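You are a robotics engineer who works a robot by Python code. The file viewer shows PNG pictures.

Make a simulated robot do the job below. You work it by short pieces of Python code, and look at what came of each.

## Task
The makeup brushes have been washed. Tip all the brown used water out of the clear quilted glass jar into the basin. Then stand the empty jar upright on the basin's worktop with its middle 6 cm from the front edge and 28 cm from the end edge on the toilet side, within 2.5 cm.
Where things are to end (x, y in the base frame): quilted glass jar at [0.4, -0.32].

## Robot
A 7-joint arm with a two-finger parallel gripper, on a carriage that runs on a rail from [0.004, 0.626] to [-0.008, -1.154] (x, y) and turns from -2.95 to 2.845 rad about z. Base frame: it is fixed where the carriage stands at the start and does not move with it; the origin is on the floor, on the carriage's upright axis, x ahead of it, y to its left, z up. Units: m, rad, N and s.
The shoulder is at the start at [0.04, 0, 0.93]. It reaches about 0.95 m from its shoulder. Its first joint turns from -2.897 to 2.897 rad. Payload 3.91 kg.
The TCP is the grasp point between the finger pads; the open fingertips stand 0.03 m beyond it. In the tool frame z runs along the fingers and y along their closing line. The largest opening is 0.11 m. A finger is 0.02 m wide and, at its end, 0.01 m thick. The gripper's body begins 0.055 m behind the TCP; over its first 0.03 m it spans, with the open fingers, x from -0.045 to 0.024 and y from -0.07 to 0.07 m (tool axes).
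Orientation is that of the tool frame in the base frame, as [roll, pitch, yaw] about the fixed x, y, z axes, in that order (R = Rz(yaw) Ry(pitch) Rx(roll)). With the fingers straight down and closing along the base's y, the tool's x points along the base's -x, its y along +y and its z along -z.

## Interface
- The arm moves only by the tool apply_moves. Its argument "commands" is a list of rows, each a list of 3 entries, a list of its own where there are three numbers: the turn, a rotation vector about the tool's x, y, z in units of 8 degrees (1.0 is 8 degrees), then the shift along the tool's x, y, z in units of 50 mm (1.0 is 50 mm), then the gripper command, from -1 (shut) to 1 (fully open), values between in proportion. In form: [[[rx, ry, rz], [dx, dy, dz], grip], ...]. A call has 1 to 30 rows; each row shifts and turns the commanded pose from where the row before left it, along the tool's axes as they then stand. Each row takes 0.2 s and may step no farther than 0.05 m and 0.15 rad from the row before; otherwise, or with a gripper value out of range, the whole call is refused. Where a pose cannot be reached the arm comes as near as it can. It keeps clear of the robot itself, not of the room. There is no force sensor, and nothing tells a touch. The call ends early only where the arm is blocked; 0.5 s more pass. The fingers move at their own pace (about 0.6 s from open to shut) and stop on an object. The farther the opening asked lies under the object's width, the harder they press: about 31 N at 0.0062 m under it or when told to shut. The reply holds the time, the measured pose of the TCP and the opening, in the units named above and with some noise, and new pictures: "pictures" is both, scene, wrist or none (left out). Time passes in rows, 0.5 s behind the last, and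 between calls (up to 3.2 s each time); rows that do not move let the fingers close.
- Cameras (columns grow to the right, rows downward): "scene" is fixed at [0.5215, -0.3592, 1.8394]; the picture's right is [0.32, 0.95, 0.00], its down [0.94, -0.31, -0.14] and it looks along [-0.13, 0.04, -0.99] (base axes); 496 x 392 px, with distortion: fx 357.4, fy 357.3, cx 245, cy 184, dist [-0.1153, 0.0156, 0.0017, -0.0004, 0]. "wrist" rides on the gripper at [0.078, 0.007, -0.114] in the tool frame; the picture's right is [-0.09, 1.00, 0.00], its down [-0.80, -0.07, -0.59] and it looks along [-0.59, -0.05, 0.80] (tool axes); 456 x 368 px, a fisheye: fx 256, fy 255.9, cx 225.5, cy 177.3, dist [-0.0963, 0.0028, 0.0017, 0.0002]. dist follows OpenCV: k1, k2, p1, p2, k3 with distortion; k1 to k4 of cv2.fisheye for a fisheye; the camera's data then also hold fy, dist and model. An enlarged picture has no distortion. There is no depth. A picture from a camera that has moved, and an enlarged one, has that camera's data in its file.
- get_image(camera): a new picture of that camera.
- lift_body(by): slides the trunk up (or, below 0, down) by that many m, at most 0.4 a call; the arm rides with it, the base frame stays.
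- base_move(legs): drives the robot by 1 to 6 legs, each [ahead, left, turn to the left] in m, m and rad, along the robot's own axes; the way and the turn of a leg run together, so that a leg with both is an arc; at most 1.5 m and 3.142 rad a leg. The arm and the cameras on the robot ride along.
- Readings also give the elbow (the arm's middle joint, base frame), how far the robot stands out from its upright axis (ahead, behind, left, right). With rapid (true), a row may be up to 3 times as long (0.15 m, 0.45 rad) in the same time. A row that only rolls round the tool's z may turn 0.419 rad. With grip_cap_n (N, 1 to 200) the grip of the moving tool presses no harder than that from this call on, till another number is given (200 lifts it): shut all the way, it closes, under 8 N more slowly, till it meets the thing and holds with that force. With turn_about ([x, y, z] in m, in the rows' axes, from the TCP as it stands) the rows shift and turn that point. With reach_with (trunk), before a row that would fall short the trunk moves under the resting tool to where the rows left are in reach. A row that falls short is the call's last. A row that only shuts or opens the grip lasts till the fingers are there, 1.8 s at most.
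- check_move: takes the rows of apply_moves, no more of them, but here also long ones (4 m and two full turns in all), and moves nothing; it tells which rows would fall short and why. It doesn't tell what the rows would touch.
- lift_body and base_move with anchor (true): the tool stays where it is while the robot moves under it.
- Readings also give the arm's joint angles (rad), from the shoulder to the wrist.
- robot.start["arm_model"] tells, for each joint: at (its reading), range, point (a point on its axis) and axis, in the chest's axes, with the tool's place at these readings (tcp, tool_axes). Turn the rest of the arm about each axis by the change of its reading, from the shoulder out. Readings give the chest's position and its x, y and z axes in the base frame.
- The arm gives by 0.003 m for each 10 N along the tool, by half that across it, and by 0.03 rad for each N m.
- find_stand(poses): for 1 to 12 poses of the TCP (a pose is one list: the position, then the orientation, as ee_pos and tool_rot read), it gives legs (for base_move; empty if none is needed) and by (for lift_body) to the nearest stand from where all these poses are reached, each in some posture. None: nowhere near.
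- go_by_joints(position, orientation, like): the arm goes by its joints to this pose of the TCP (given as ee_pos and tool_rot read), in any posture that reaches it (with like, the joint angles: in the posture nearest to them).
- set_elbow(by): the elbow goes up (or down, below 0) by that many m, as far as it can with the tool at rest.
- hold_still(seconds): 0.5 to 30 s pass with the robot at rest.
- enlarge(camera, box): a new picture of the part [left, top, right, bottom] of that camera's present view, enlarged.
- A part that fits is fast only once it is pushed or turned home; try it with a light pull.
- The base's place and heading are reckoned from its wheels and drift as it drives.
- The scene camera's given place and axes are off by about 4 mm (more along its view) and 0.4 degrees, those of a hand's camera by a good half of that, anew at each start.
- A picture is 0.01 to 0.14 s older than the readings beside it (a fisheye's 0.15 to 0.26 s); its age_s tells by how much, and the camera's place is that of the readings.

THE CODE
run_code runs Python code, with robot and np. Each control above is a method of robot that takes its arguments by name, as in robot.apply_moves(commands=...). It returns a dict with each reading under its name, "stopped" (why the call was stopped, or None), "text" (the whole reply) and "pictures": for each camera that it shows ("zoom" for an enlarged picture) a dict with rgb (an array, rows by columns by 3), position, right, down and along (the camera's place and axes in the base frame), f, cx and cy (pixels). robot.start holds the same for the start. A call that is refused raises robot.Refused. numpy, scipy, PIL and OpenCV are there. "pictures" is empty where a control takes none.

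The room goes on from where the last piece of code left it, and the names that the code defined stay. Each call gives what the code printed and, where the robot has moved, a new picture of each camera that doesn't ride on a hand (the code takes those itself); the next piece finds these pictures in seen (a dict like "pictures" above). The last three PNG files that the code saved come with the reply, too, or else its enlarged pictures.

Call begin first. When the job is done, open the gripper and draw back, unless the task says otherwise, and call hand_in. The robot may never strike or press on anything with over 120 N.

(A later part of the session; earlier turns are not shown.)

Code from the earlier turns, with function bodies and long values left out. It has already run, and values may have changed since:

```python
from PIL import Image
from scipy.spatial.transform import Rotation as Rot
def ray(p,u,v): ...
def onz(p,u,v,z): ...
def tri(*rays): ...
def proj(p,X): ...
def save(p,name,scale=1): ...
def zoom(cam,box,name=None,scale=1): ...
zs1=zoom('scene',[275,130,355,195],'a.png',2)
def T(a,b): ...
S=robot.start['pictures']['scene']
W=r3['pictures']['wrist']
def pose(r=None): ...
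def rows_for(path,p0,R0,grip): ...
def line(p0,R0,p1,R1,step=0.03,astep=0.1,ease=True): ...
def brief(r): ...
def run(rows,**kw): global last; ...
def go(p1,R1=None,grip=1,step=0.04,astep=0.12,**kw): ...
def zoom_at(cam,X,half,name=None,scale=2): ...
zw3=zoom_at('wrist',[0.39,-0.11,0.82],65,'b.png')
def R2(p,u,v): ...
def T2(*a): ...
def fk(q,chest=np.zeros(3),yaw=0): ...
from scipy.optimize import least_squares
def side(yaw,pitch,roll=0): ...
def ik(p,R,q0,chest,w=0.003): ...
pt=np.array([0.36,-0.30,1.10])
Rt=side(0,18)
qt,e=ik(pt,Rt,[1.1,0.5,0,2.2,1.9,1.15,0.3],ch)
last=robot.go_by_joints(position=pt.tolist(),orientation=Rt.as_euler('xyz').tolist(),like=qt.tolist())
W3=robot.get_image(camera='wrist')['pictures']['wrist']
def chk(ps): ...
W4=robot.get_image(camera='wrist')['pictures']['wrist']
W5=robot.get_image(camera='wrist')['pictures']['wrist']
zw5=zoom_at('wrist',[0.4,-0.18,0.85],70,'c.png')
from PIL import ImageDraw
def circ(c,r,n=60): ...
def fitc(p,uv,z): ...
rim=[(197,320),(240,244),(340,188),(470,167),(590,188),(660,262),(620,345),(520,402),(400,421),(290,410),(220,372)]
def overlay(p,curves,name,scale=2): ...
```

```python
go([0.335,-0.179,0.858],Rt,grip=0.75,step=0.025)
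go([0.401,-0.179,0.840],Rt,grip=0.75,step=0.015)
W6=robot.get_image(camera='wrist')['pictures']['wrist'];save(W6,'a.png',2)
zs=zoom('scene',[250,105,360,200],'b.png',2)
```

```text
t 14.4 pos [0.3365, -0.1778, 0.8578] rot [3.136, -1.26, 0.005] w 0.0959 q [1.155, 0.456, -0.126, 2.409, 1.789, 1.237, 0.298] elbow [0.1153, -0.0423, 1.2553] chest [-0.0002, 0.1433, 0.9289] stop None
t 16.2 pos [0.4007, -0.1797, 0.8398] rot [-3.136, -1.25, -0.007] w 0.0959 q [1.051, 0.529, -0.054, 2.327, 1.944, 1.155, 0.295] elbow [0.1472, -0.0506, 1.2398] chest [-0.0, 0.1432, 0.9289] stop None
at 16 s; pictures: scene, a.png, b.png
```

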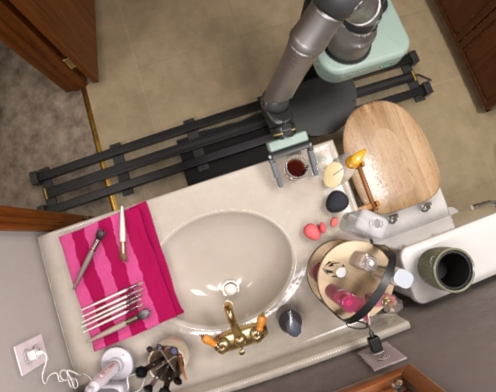

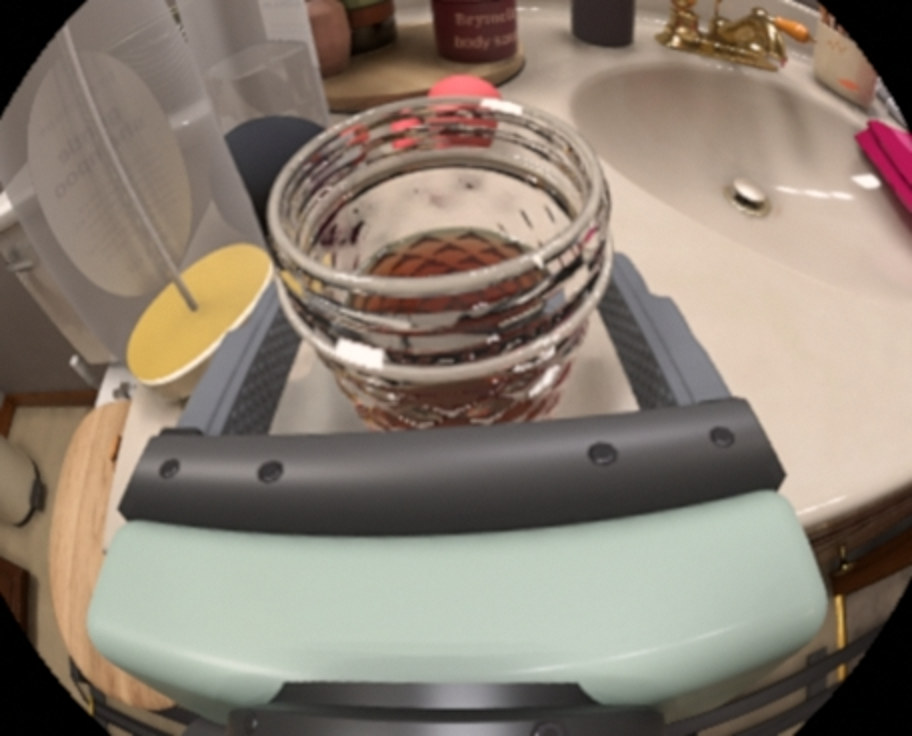

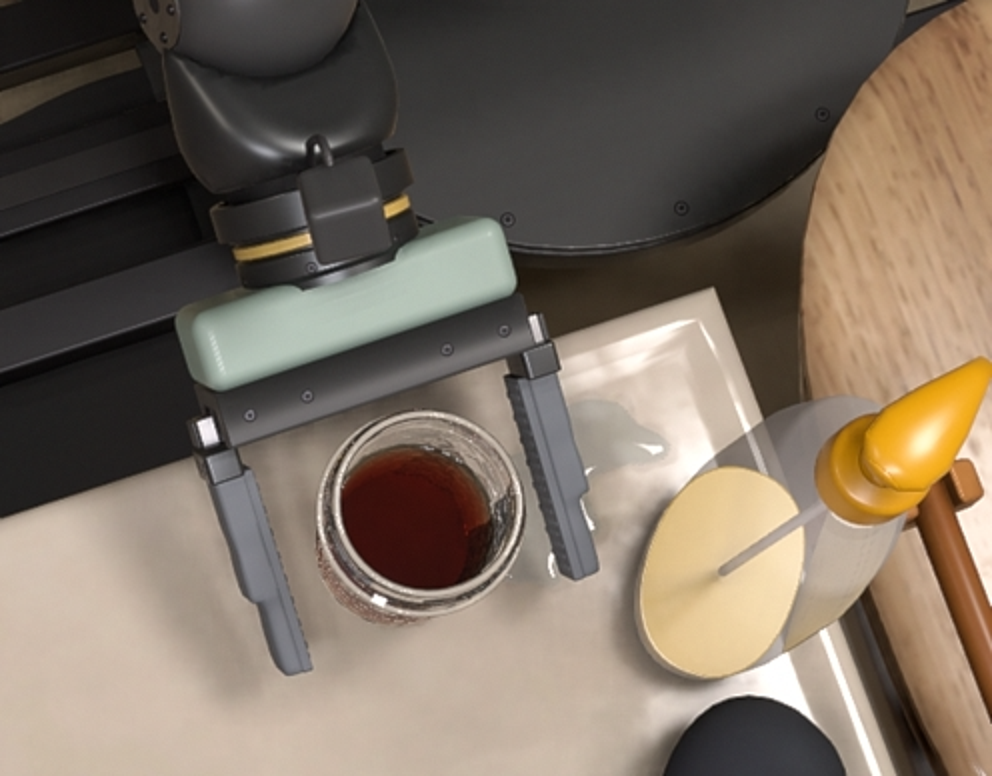

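```python
Z=[0,0,0]
run([[Z,Z,0.5],[Z,Z,0.32],[Z,Z,0.32]])
run([[Z,Z,-1],[Z,Z,-1],[Z,Z,-1]],grip_cap_n=30)
pg,Rg=pose()
W7=robot.get_image(camera='wrist')['pictures']['wrist'];save(W7,'a.png',2)
go(pg+[0,0,0.06],Rg,grip=-1,step=0.012)
W8=robot.get_image(camera='wrist')['pictures']['wrist'];save(W8,'b.png',2)
```

```text
t 17.4 pos [0.4007, -0.1797, 0.8398] rot [-3.136, -1.25, -0.007] w 0.0732 q [1.051, 0.529, -0.054, 2.327, 1.944, 1.155, 0.295] elbow [0.1472, -0.0506, 1.2398] chest [-0.0001, 0.1432, 0.9289] stop None
t 18.4 pos [0.4007, -0.1799, 0.8399] rot [-3.13, -1.251, -0.011] w 0.0615 q [1.051, 0.529, -0.054, 2.327, 1.944, 1.157, 0.297] elbow [0.1472, -0.0506, 1.2398] chest [-0.0001, 0.1432, 0.9289] stop None
t 20.6 pos [0.4002, -0.1791, 0.8983] rot [-3.136, -1.252, 0.001] w 0.0628 q [1.045, 0.372, -0.063, 2.321, 1.861, 1.105, 0.463] elbow [0.1264, -0.0098, 1.2715] chest [-0.0, 0.1431, 0.9288] stop None
at 21 s; pictures: scene, a.png, b.png
```

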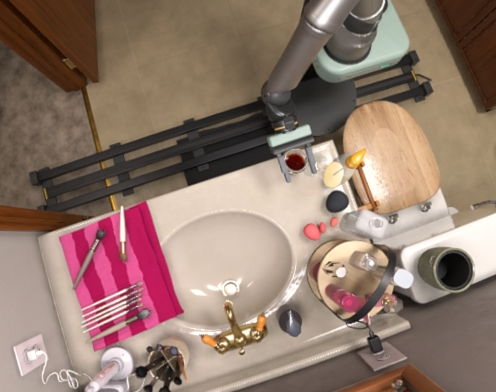

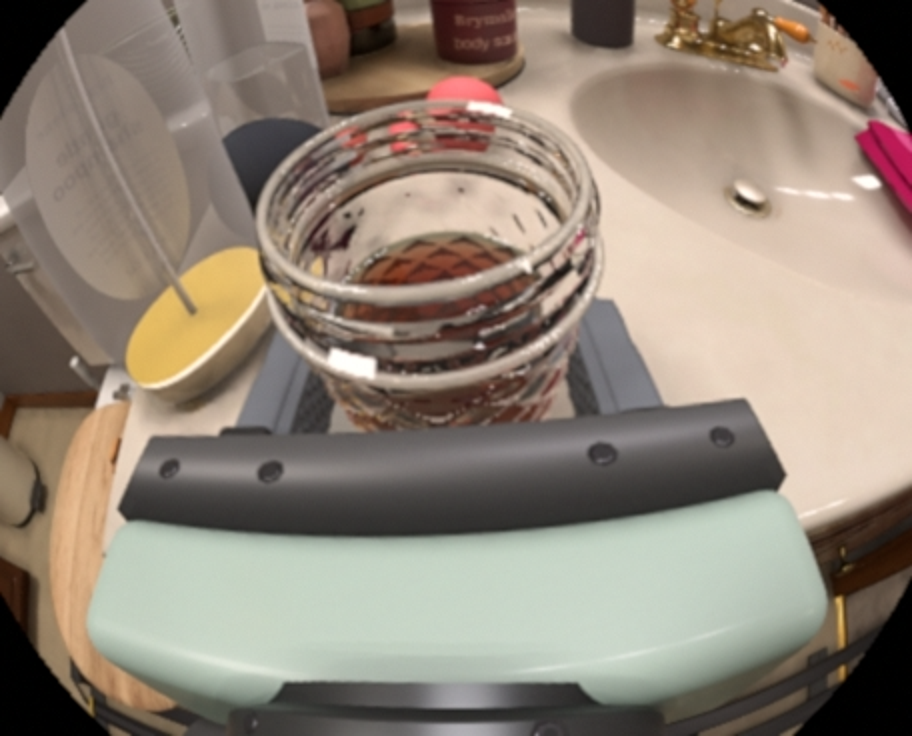

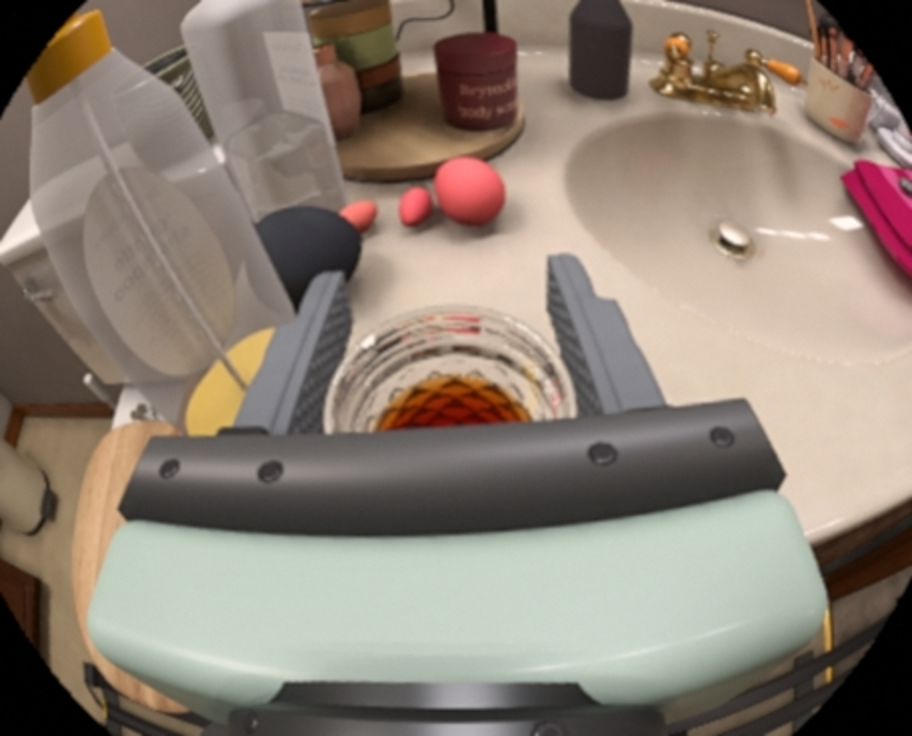

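```python
print(last['text'])
zs2=zoom('scene',[265,125,335,195],'a.png',2)
W9=robot.get_image(camera='wrist')['pictures']['wrist']
overlay(W9,[circ([.4007,-.179,.891],.0314),circ([.4007,-.179,.873],.033)],'b.png')
zw9=zoom('wrist',[140,110,310,240],'c.png',2)
```

```text
time: 20.6
ee_pos: [0.4002, -0.1791, 0.8983]
tool_rot: [-3.136, -1.252, 0.001]
gripper_width: 0.0628
joint angles: [1.045, 0.372, -0.063, 2.321, 1.861, 1.105, 0.463]
elbow: [0.1264, -0.0098, 1.2715]
joints allow a turn about the tool's z of: [2.443, -3.491]
trunk travel left (down, up): [-0.375, 0.215]
robot x, y, heading: [0.0018, 0.146, 0.001]
stands out: [0.431, 0.209, 0.694, 1.509]
chest position: [-0.0, 0.1431, 0.9288]
chest axes: [[1.0, 0.0031, -0.0001], [-0.0031, 1.0, 0.0001], [0.0001, -0.0001, 1.0]]
at 22 s; pictures: a.png, b.png, c.png
```

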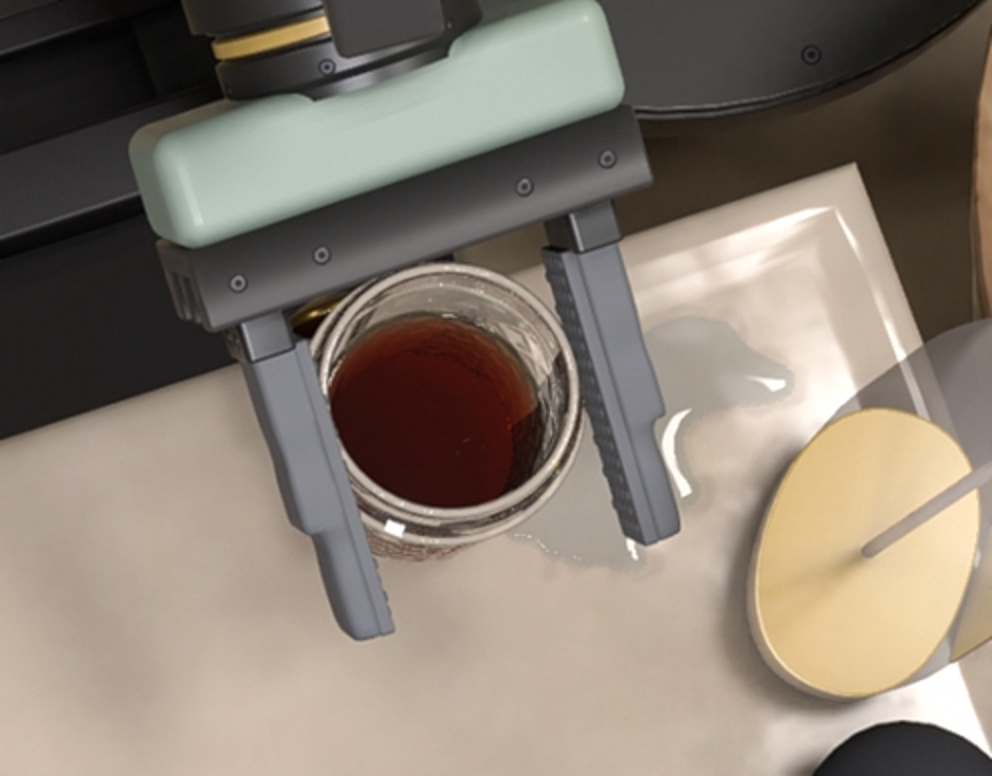

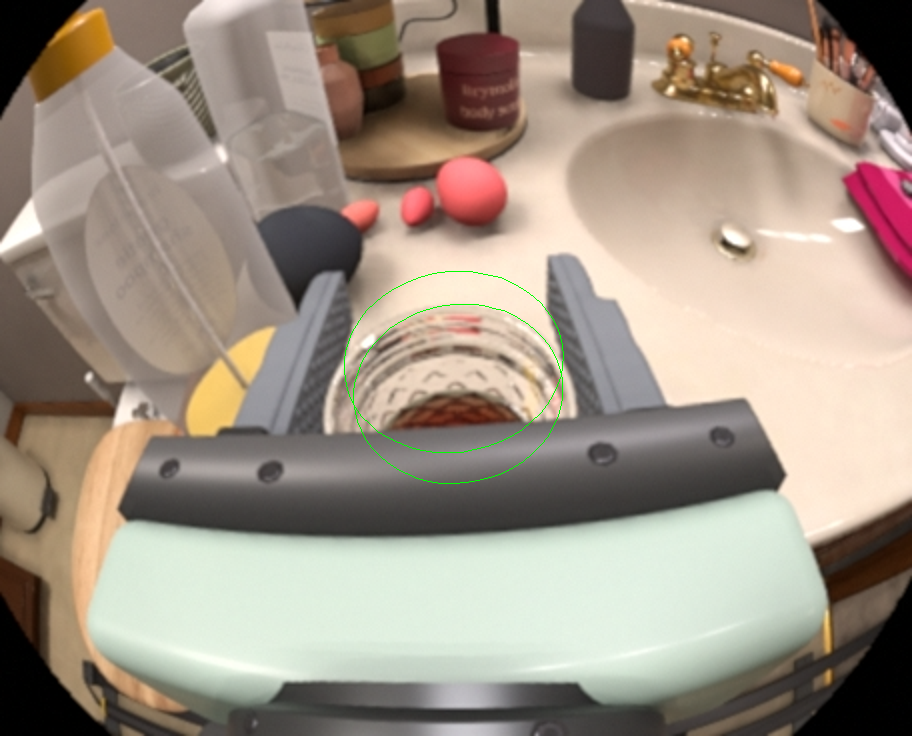

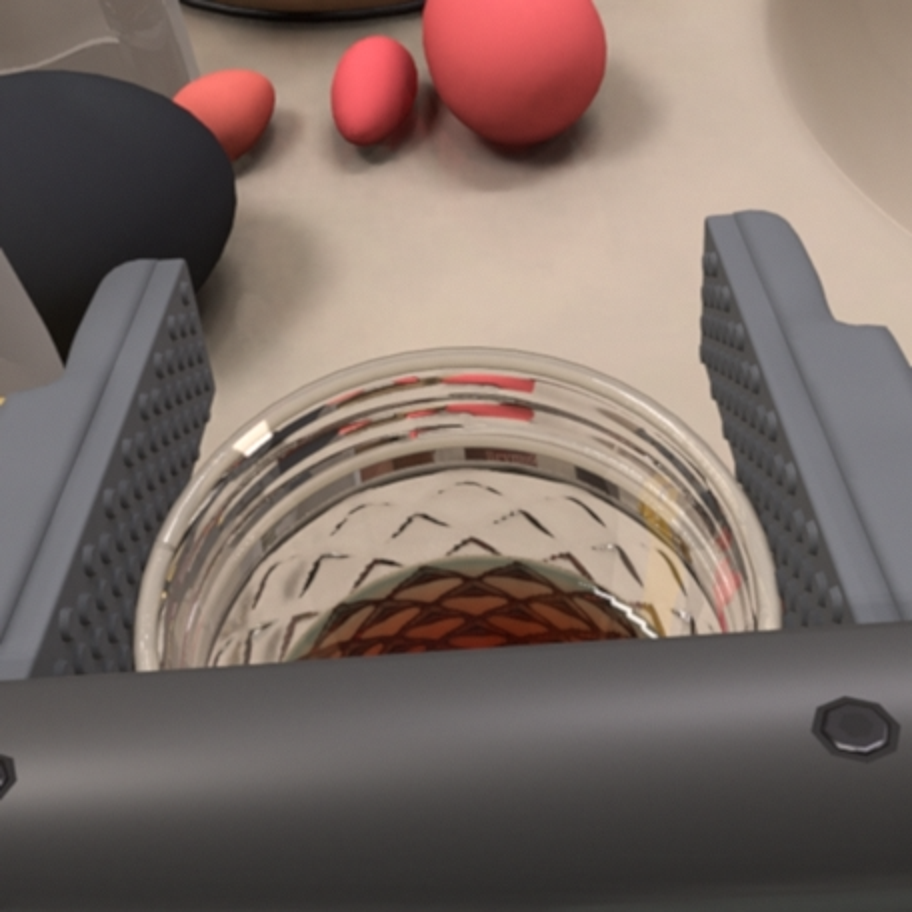

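```python
# correct scene cam by a small rotation + shift from known points
kn=[(zs1,(701,119),(0.3435,-0.0305,0.795)),(zs1,(713,538),(0.4485,-0.070,0.8118)),(zs1,(635,355),(0.3954,-0.0680,0.795)),(zs1,(138,280),(0.3206,-0.1645,0.6956))]
for p,uv,X in kn: print((onz(p,uv[0]/2-.25,uv[1]/2-.25,X[2])-X).round(4))
print('old rim scene',fitc(zs1,[(145,430),(175,350),(275,306),(370,350),(412,440),(380,525),(285,569),(185,530)],.891))
rs=[(324,385),(350,312),(440,269),(530,305),(572,390),(545,470),(455,514),(365,485)]
rw=[(147,640),(180,520),(250,435),(350,378),(470,357),(590,385),(690,455),(750,540),(770,615)]
for z in (.885,.891,.897,.903,.91): print(z,'scene',fitc(zs2,rs,z),'wrist',fitc(zw9,rw,z))
last=robot.hold_still(seconds=2);brief(last)
zw10=zoom('wrist',[140,110,310,240],'c.png',2)
zs3=zoom('scene',[265,125,335,195],'a.png',2)
```

```text
[-0.0047  0.0113 -0.    ]
[-0.0059  0.011  -0.    ]
[-0.0043  0.0116 -0.    ]
[-0.0055  0.0132  0.    ]
old rim scene (array([ 0.3953, -0.1687,  0.0305]), np.float64(0.0007))
0.885 scene (array([ 0.3771, -0.1648,  0.031 ]), np.float64(0.0005)) wrist (array([ 0.3863, -0.1768,  0.0344]), np.float64(0.0008))
0.891 scene (array([ 0.378 , -0.166 ,  0.0308]), np.float64(0.0005)) wrist (array([ 0.3829, -0.1773,  0.0327]), np.float64(0.0008))
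0.897 scene (array([ 0.3789, -0.1672,  0.0306]), np.float64(0.0005)) wrist (array([ 0.3794, -0.1778,  0.031 ]), np.float64(0.0007))
0.903 scene (array([ 0.3798, -0.1685,  0.0304]), np.float64(0.0005)) wrist (array([ 0.376 , -0.1783,  0.0293]), np.float64(0.0007))
0.91 scene (array([ 0.3809, -0.1699,  0.0301]), np.float64(0.0005)) wrist (array([ 0.372 , -0.1789,  0.0274]), np.float64(0.0006))
t 23.6 pos [0.4, -0.179, 0.8987] rot [-3.136, -1.251, -0.002] w 0.0628 q [1.045, 0.37, -0.063, 2.323, 1.864, 1.105, 0.463] elbow [0.1264, -0.0098, 1.2715] chest [-0.0, 0.1432, 0.9289] stop None
at 24 s; pictures: scene, c.png, a.png
```

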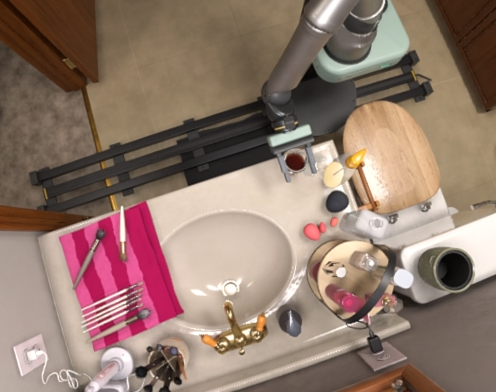

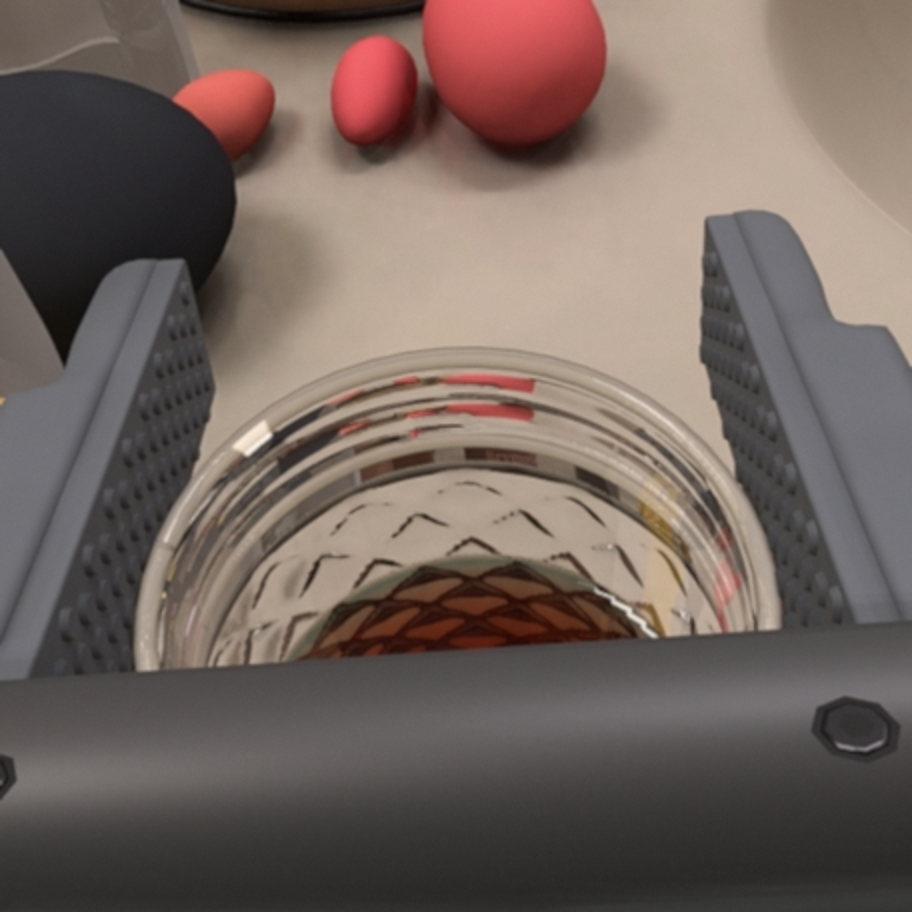

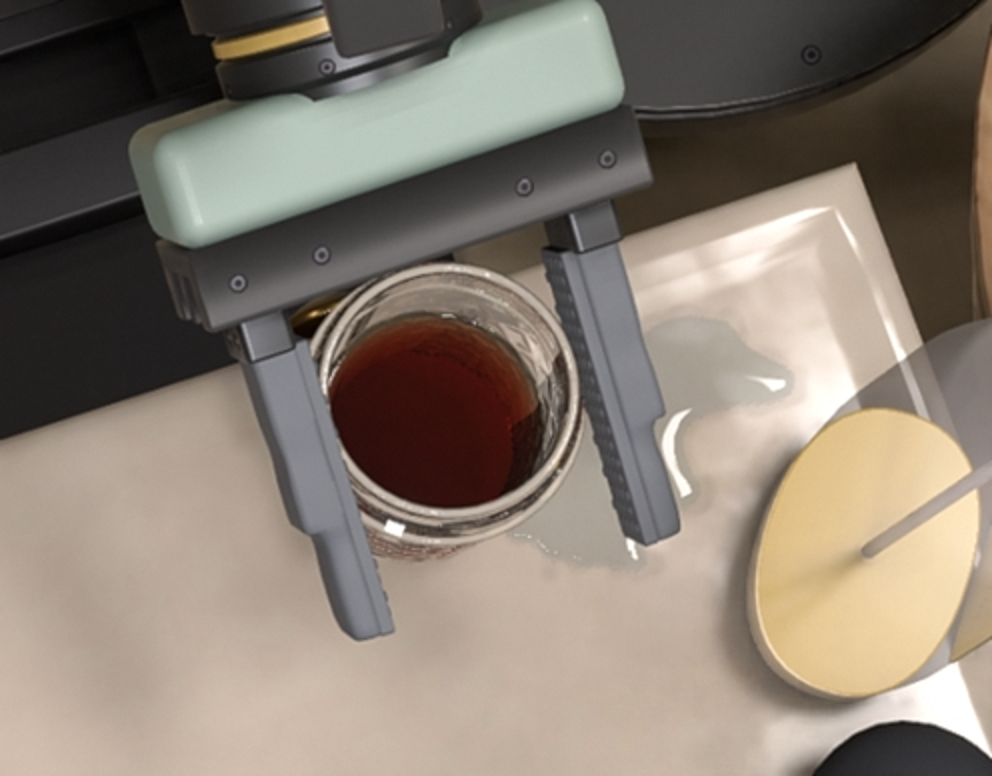

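```python
def shifted(p,d=(0.0052,-0.0105,0)):
    q=dict(p);q['position']=np.array(p['position'])+d;return q
def circ3(c,r,tx,ty,h=0,n=400):
    return Rot.from_euler('xy',[tx,ty]).apply(circ([0,0,h],r,n))+np.array(c)
def res(p,uv,C):
    P=proj(p,C);U=np.array(uv)/2-.25
    A=P[:-1];B=P[1:]-A
    out=[]
    for u in U:
        t=np.clip(((u-A)*B).sum(1)/(B*B).sum(1),0,1);out.append(np.linalg.norm(A+t[:,None]*B-u,axis=1).min())
    return np.array(out)
s=least_squares(lambda k:np.r_[res(shifted(zs2),rs,circ3(k[:3],.0307,k[3],k[4])),res(zw9,rw,circ3(k[:3],.0314,k[3],k[4]))],[.382,-.177,.893,0.01,0.01],x_scale=[.001]*3+[.02]*2)
print(s.x.round(4),s.fun.round(1))
r6=[(275,215),(300,160),(370,118),(450,104),(530,118),(585,160),(598,200),(550,252),(470,280),(380,288),(310,268)]
s6=least_squares(lambda k:res(W6,r6,circ3(k[:3],.0314,k[3],k[4])),[.4,-.179,.891,0.01,0.01],x_scale=[.001]*3+[.02]*2);print('before',s6.x.round(4),s6.fun.round(1))
overlay(shifted(zs1),[circ3([.4005,-.179,.891],.031,0,0),circ3([.4005,-.179,.891],.029,0,0,-.094),circ3([.4005,-.179,.891],.035,0,0,-.018)],'a.png')
overlay(shifted(zs3),[circ3([.3832,-.1765,.891],.031,0,0),circ3([.3832,-.1765,.891],.029,0,0,-.094),circ3([.3832,-.1765,.891],.035,0,0,-.018)],'b.png')
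```

```text
[ 0.3832 -0.1781  0.8943  0.0434  0.0742] [3.2 1.7 1.  0.8 2.1 2.  0.5 1.3 2.  1.5 0.9 0.7 1.9 0.7 2.9 0.4 5. ]
before [ 0.4    -0.1801  0.8945  0.0165  0.0168] [0.6 0.  0.4 0.5 0.2 1.2 1.5 0.4 1.1 0.6 0.6]
at 24 s; pictures: a.png, b.png
```

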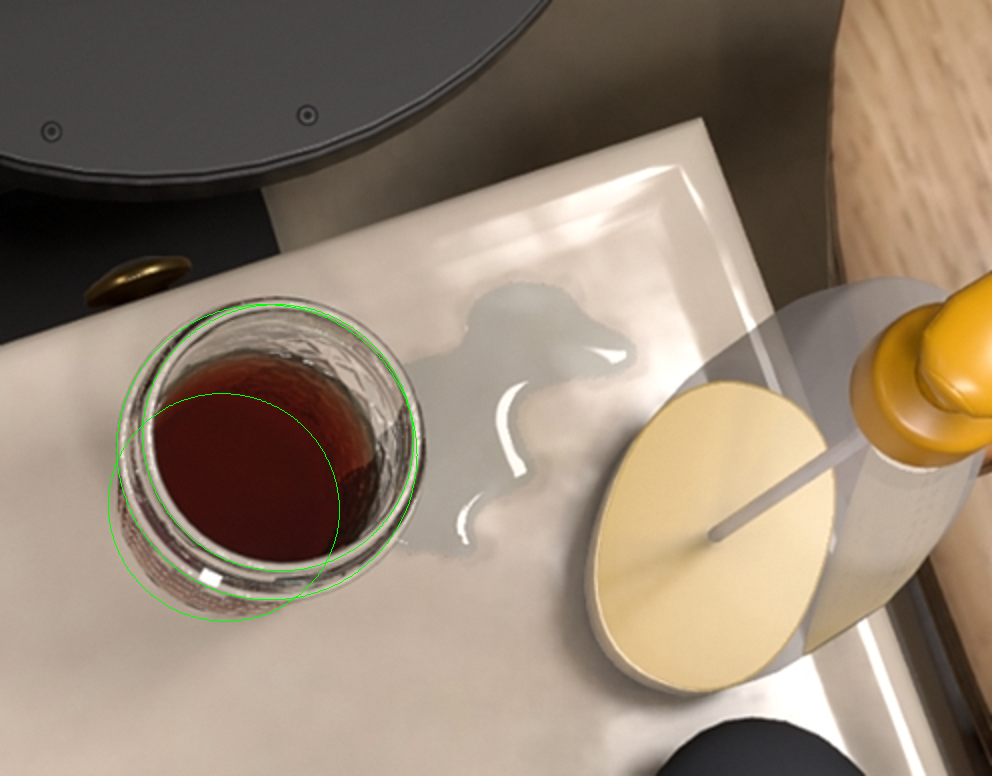

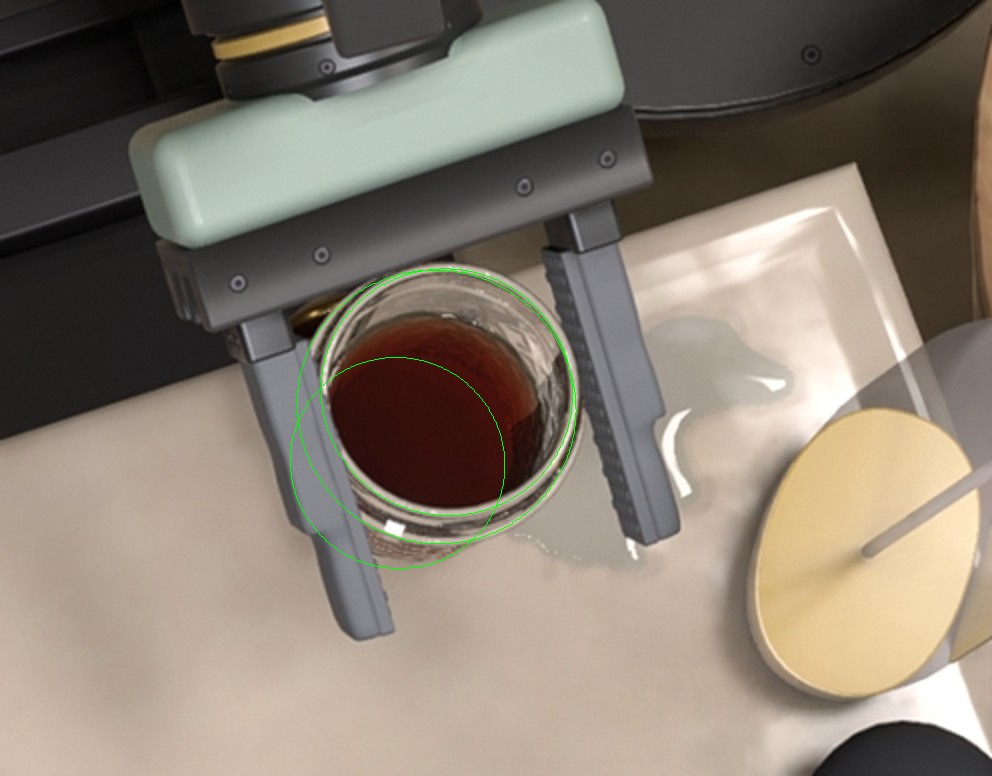

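```python
run([[Z,Z,0.2],[Z,Z,0.3],[Z,Z,0.5],[Z,Z,0.75],[Z,Z,0.75]])
Wa=robot.get_image(camera='wrist')['pictures']['wrist'];save(Wa,'a.png',2)
go([0.30,-0.178,0.90],Rt,grip=0.75,step=0.025)
zw11=zoom_at('wrist',[0.383,-0.177,0.85],75,'b.png')
zs4=zoom('scene',[265,125,335,195],'c.png',2)
```

```text
t 24.9 pos [0.4005, -0.1791, 0.8977] rot [-3.139, -1.256, -0.001] w 0.0957 q [1.045, 0.37, -0.063, 2.323, 1.864, 1.107, 0.461] elbow [0.1264, -0.0098, 1.2715] chest [-0.0001, 0.1432, 0.9289] stop None
t 26.6 pos [0.3003, -0.1774, 0.9014] rot [-3.139, -1.256, 0.0] w 0.0957 q [1.199, 0.311, -0.194, 2.429, 1.635, 1.264, 0.433] elbow [0.0903, -0.0023, 1.2819] chest [-0.0001, 0.1433, 0.9289] stop None
at 27 s; pictures: scene, a.png, b.png, c.png
```

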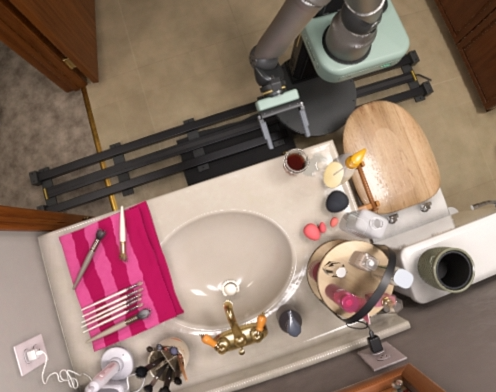

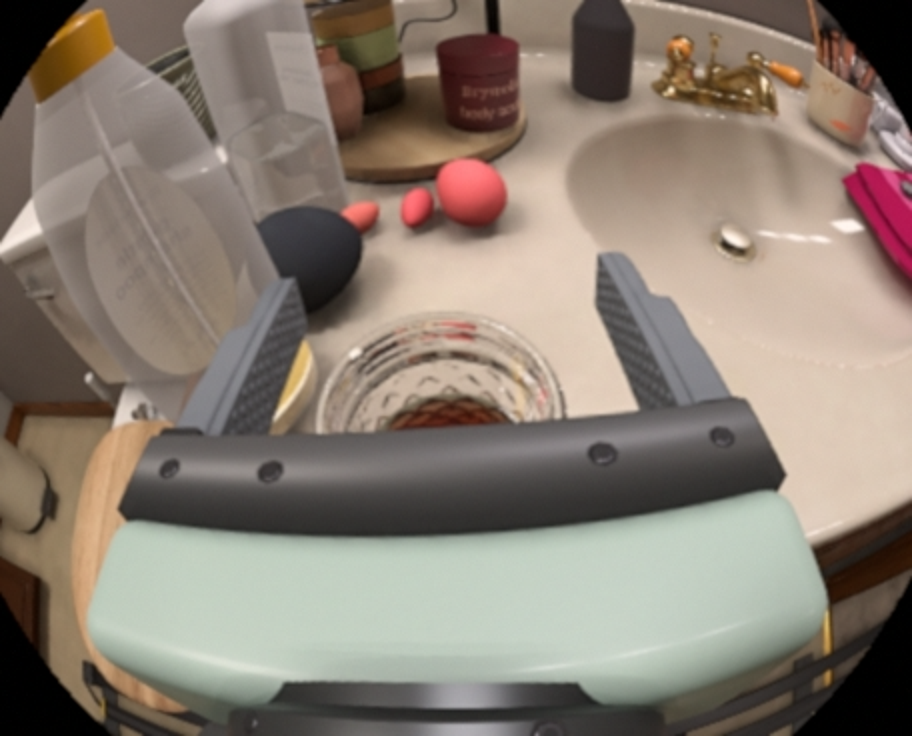

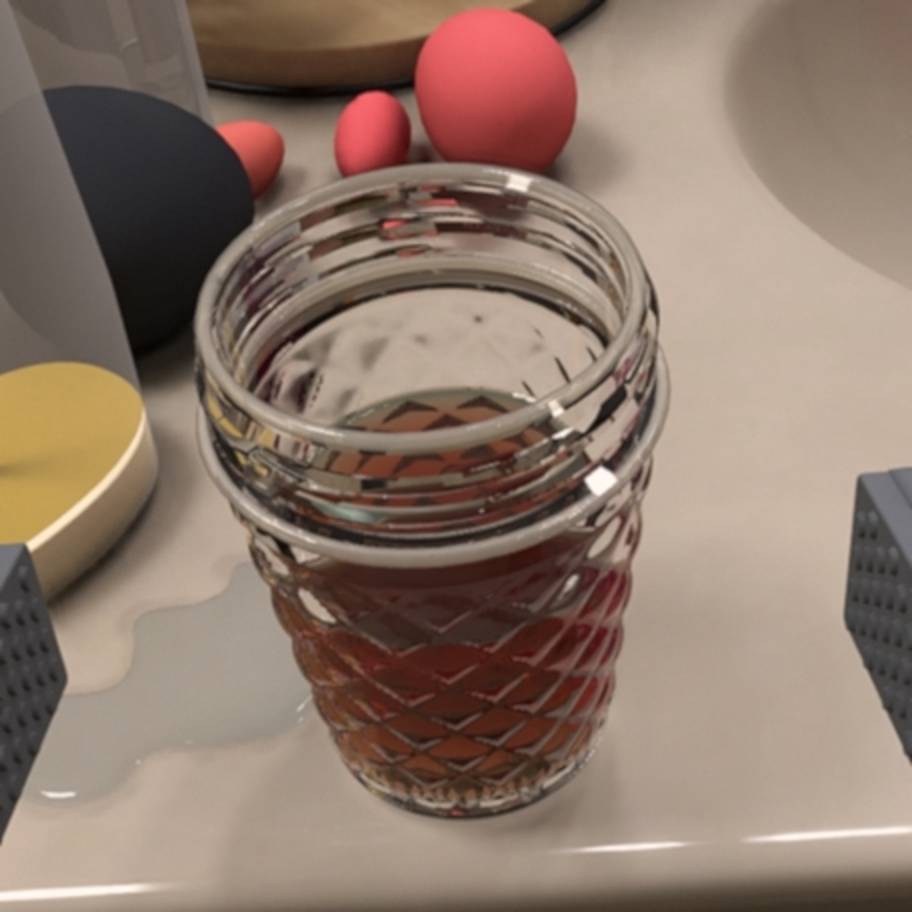

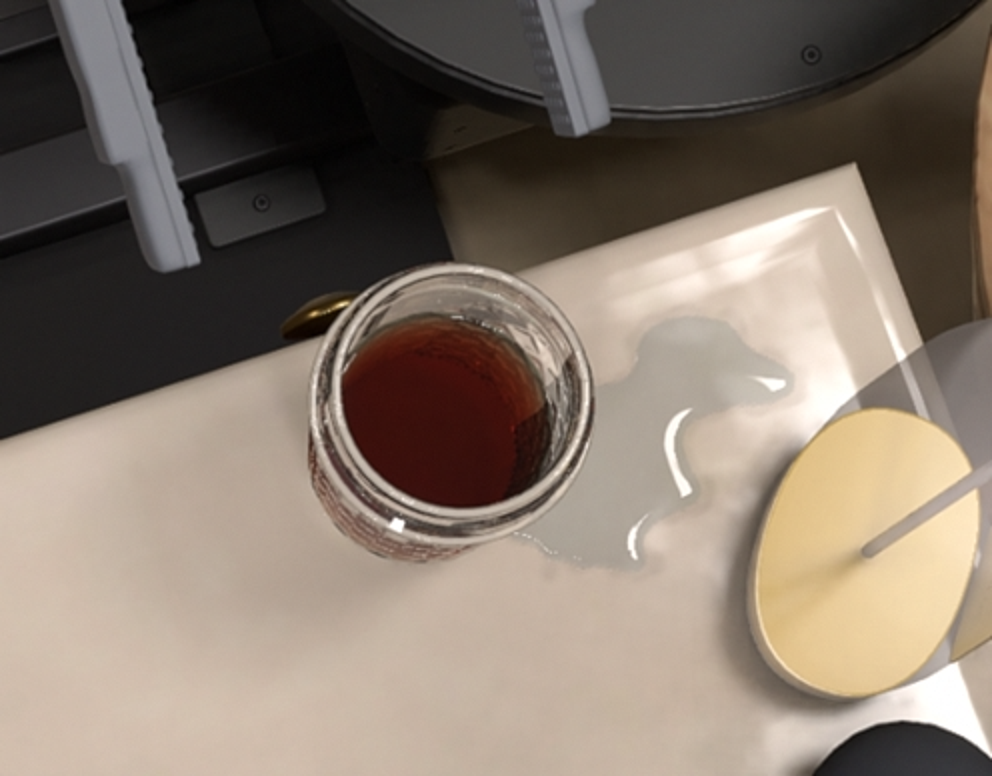

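```python
rim=[(205,325),(240,245),(330,192),(450,170),(570,195),(630,255),(630,320),(590,385),(500,428),(390,442),(290,425),(225,380)]
for z in (.891,.894): print(z,fitc(zw11,rim,z))
print('base',fitc(zw11,[(338,755),(385,802),(460,818),(550,790),(598,742)],.797))
Rt=side(0,15)
go([0.315,-0.175,0.866],Rt,grip=0.75,step=0.025)
go([0.383,-0.175,0.846],Rt,grip=0.75,step=0.015)
run([[Z,Z,0.5],[Z,Z,0.32],[Z,Z,0.32]],grip_cap_n=200)
run([[Z,Z,0.15],[Z,Z,0.0],[Z,Z,-1],[Z,Z,-1],[Z,Z,-1],[Z,Z,-1]])
pg,Rg=pose()
Wg=robot.get_image(camera='wrist')['pictures']['wrist'];save(Wg,'a.png',2)
go(pg+[0.002,0,0.007],Rg,grip=-1,step=0.002)
Wh=robot.get_image(camera='wrist')['pictures']['wrist'];save(Wh,'b.png',2)
last=robot.hold_still(seconds=3);brief(last)
Wi=robot.get_image(camera='wrist')['pictures']['wrist'];save(Wi,'c.png',2)
```

```text
0.891 (array([ 0.3848, -0.175 ,  0.0322]), np.float64(0.0008))
0.894 (array([ 0.3806, -0.1753,  0.0314]), np.float64(0.0008))
base (array([ 0.3818, -0.1745,  0.0287]), np.float64(0.0004))
t 27.6 pos [0.3134, -0.1766, 0.8656] rot [3.131, -1.306, 0.003] w 0.0957 q [1.194, 0.45, -0.162, 2.436, 1.749, 1.321, 0.276] elbow [0.1113, -0.0459, 1.2549] chest [-0.0002, 0.1433, 0.9289] stop None
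t 29.5 pos [0.3839, -0.1735, 0.8484] rot [-3.123, -1.309, -0.014] w 0.0957 q [1.079, 0.525, -0.075, 2.368, 1.927, 1.248, 0.262] elbow [0.1432, -0.0538, 1.2405] chest [-0.0001, 0.1432, 0.9289] stop None
t 30.7 pos [0.3838, -0.1734, 0.8485] rot [-3.123, -1.309, -0.016] w 0.0729 q [1.079, 0.525, -0.075, 2.368, 1.927, 1.248, 0.262] elbow [0.1432, -0.0538, 1.2405] chest [-0.0001, 0.1432, 0.9289] stop None
t 32.5 pos [0.3839, -0.1731, 0.8487] rot [-3.125, -1.31, -0.016] w 0.0626 q [1.079, 0.524, -0.075, 2.368, 1.929, 1.248, 0.26] elbow [0.1432, -0.0538, 1.2405] chest [-0.0001, 0.1433, 0.9289] stop None
t 34.0 pos [0.3862, -0.1741, 0.8538] rot [-3.125, -1.31, -0.016] w 0.0626 q [1.072, 0.506, -0.073, 2.367, 1.929, 1.237, 0.279] elbow [0.1447, -0.0508, 1.2455] chest [-0.0, 0.1431, 0.9288] stop None
t 37.0 pos [0.3863, -0.1742, 0.8539] rot [-3.126, -1.31, -0.015] w 0.0626 q [1.072, 0.506, -0.073, 2.367, 1.929, 1.237, 0.279] elbow [0.1447, -0.0508, 1.2455] chest [-0.0, 0.1432, 0.9289] stop None
at 37 s; pictures: scene, a.png, b.png, c.png
```

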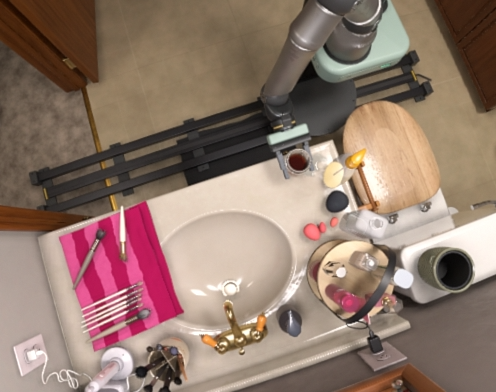

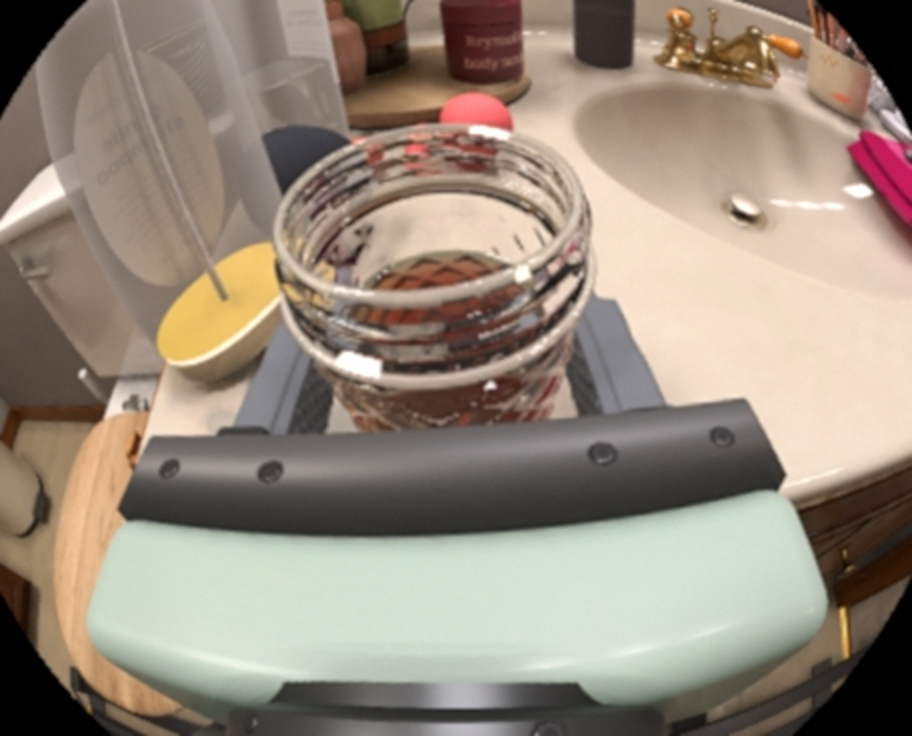

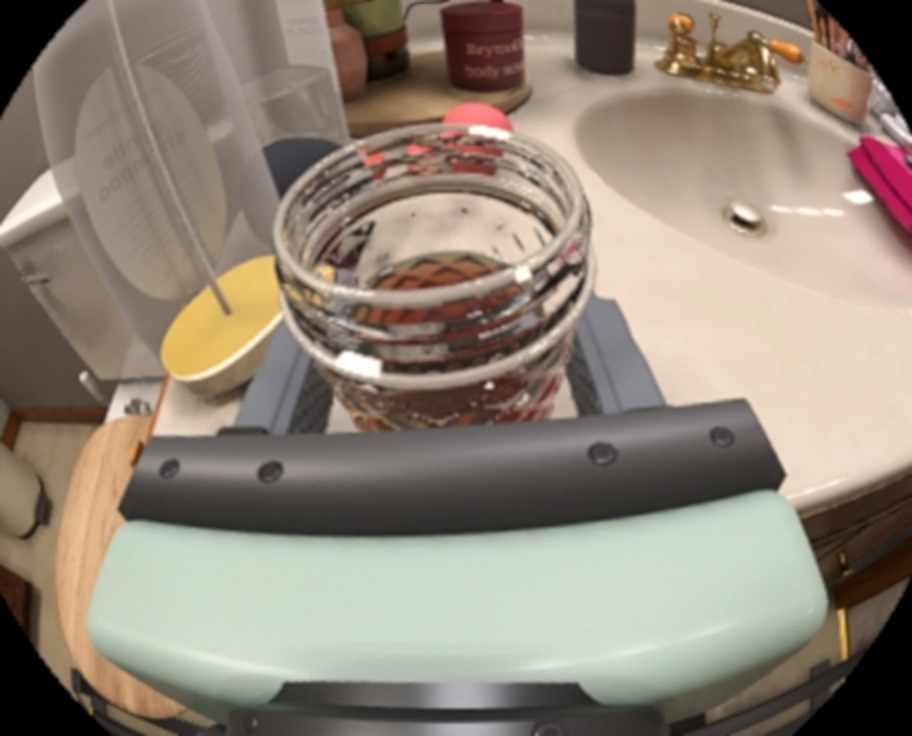

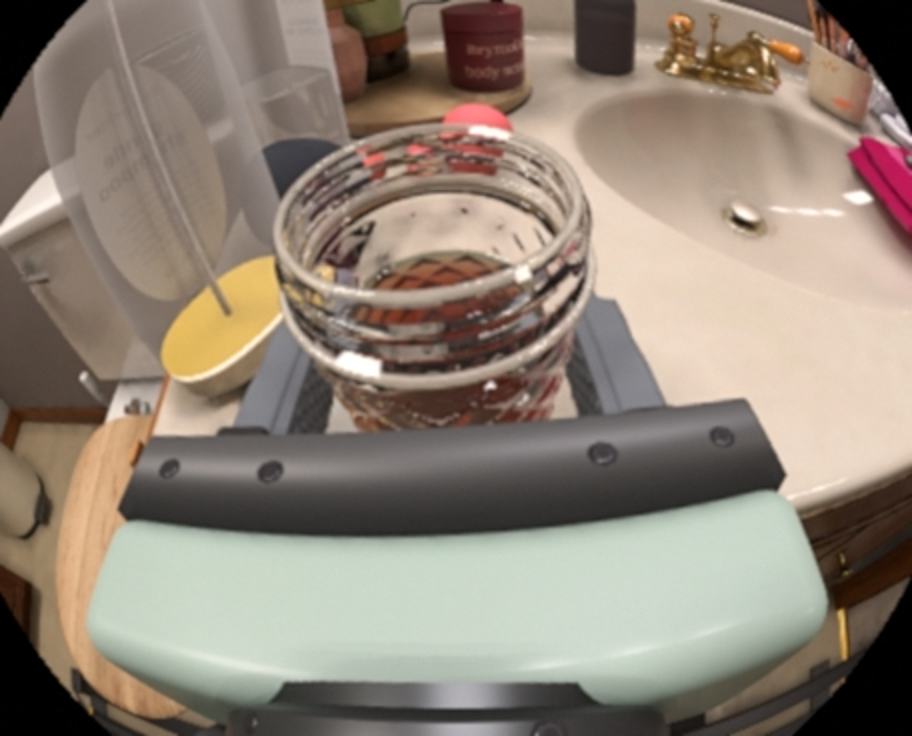

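```python
go([0.41,-0.23,0.863],Rg,grip=-1,step=0.012)
save(robot.get_image(camera='wrist')['pictures']['wrist'],'a.png',2)
go([0.42,-0.26,0.885],Rg,grip=-1,step=0.01)
last=robot.hold_still(seconds=2);brief(last)
save(robot.get_image(camera='wrist')['pictures']['wrist'],'b.png',2)
```

```text
t 39.2 pos [0.4077, -0.2273, 0.8625] rot [-3.125, -1.31, -0.016] w 0.0626 q [1.096, 0.559, -0.056, 2.182, 1.874, 1.19, 0.412] elbow [0.1458, -0.0666, 1.2331] chest [0.0003, 0.1434, 0.9313] stop None
t 41.0 pos [0.4197, -0.2612, 0.8858] rot [-3.125, -1.31, -0.016] w 0.0626 q [1.098, 0.557, -0.063, 2.068, 1.822, 1.164, 0.534] elbow [0.1454, -0.0654, 1.2353] chest [0.0003, 0.1435, 0.9313] stop None
t 43.0 pos [0.4199, -0.2612, 0.8861] rot [-3.126, -1.31, -0.015] w 0.0626 q [1.098, 0.555, -0.063, 2.068, 1.822, 1.164, 0.534] elbow [0.1429, -0.0647, 1.2335] chest [0.0003, 0.1435, 0.9313] stop None
at 43 s; pictures: scene, a.png, b.png
```

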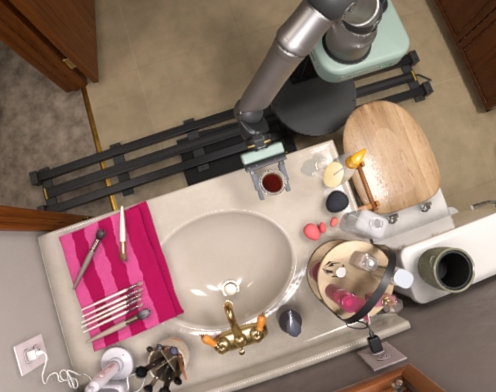

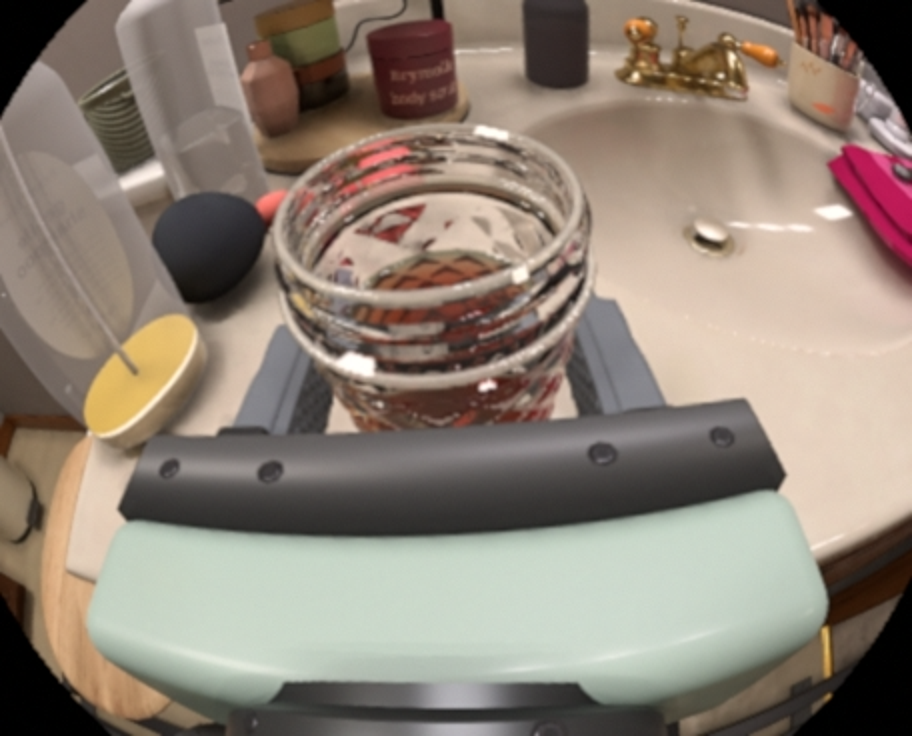

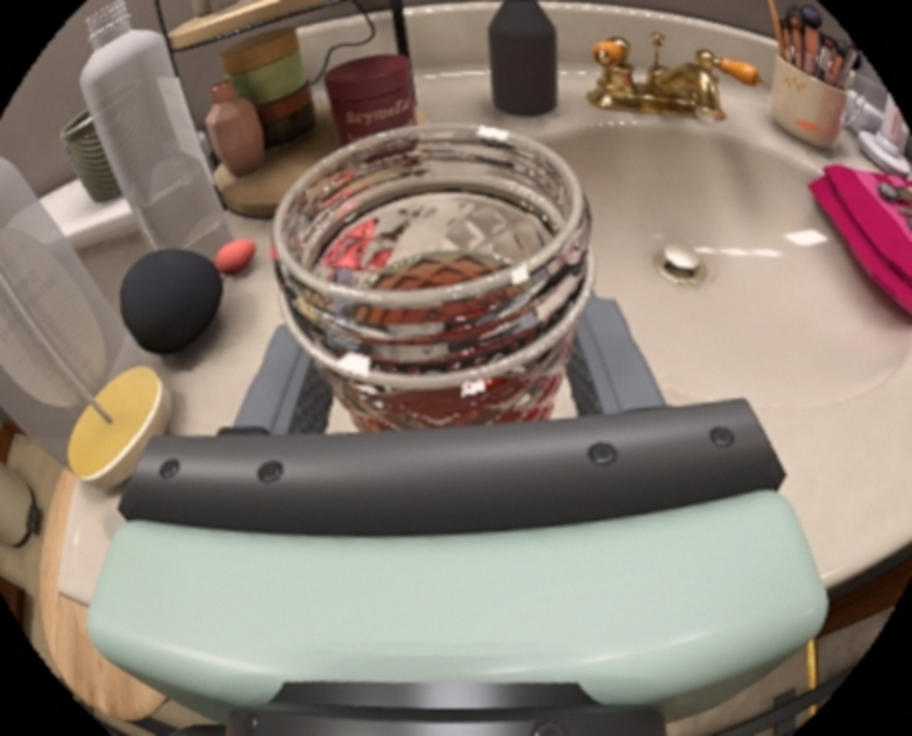

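```python
Pp=np.array([0.575,-0.505,0.875])
chk([(Pp,side(-20,15)),(Pp,side(-20,15,-75)),(Pp,side(-20,15,-150))])
go(Pp,side(-20,15),grip=-1,step=0.02,astep=0.04)
save(robot.get_image(camera='wrist')['pictures']['wrist'],'a.png',2)
go(Pp,side(-20,15,-40),grip=-1,astep=0.07)
save(robot.get_image(camera='wrist')['pictures']['wrist'],'b.png',2)
z=zoom('scene',[150,190,310,340],'c.png',2)
print(last['text'])
```

```text
every row is in reach
t 47.9 pos [0.5777, -0.5045, 0.874] rot [3.135, -1.308, -0.338] w 0.0626 q [1.0, 1.065, -0.065, 1.054, 1.88, 0.712, 1.03] elbow [0.2296, -0.1527, 1.0808] chest [0.0003, 0.1434, 0.9313] stop None
t 51.5 pos [0.5768, -0.5053, 0.8773] rot [1.966, -0.837, 0.921] w 0.0626 q [0.967, 1.061, -0.134, 1.061, 1.923, 0.74, 0.351] elbow [0.236, -0.1463, 1.0846] chest [0.0003, 0.1434, 0.9313] stop None
time: 51.5
ee_pos: [0.5768, -0.5053, 0.8773]
tool_rot: [1.966, -0.837, 0.921]
gripper_width: 0.0626
joint angles: [0.967, 1.061, -0.134, 1.061, 1.923, 0.74, 0.351]
elbow: [0.236, -0.1463, 1.0846]
joints allow a turn about the tool's z of: [2.618, -3.84]
trunk travel left (down, up): [-0.375, 0.215]
robot x, y, heading: [0.0018, 0.146, 0.001]
stands out: [0.608, 0.209, 0.694, 1.509]
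chest position: [0.0003, 0.1434, 0.9313]
chest axes: [[1.0, 0.0031, -0.0001], [-0.0031, 1.0, 0.0001], [0.0001, -0.0001, 1.0]]
at 52 s; pictures: scene, a.png, b.png, c.png
```

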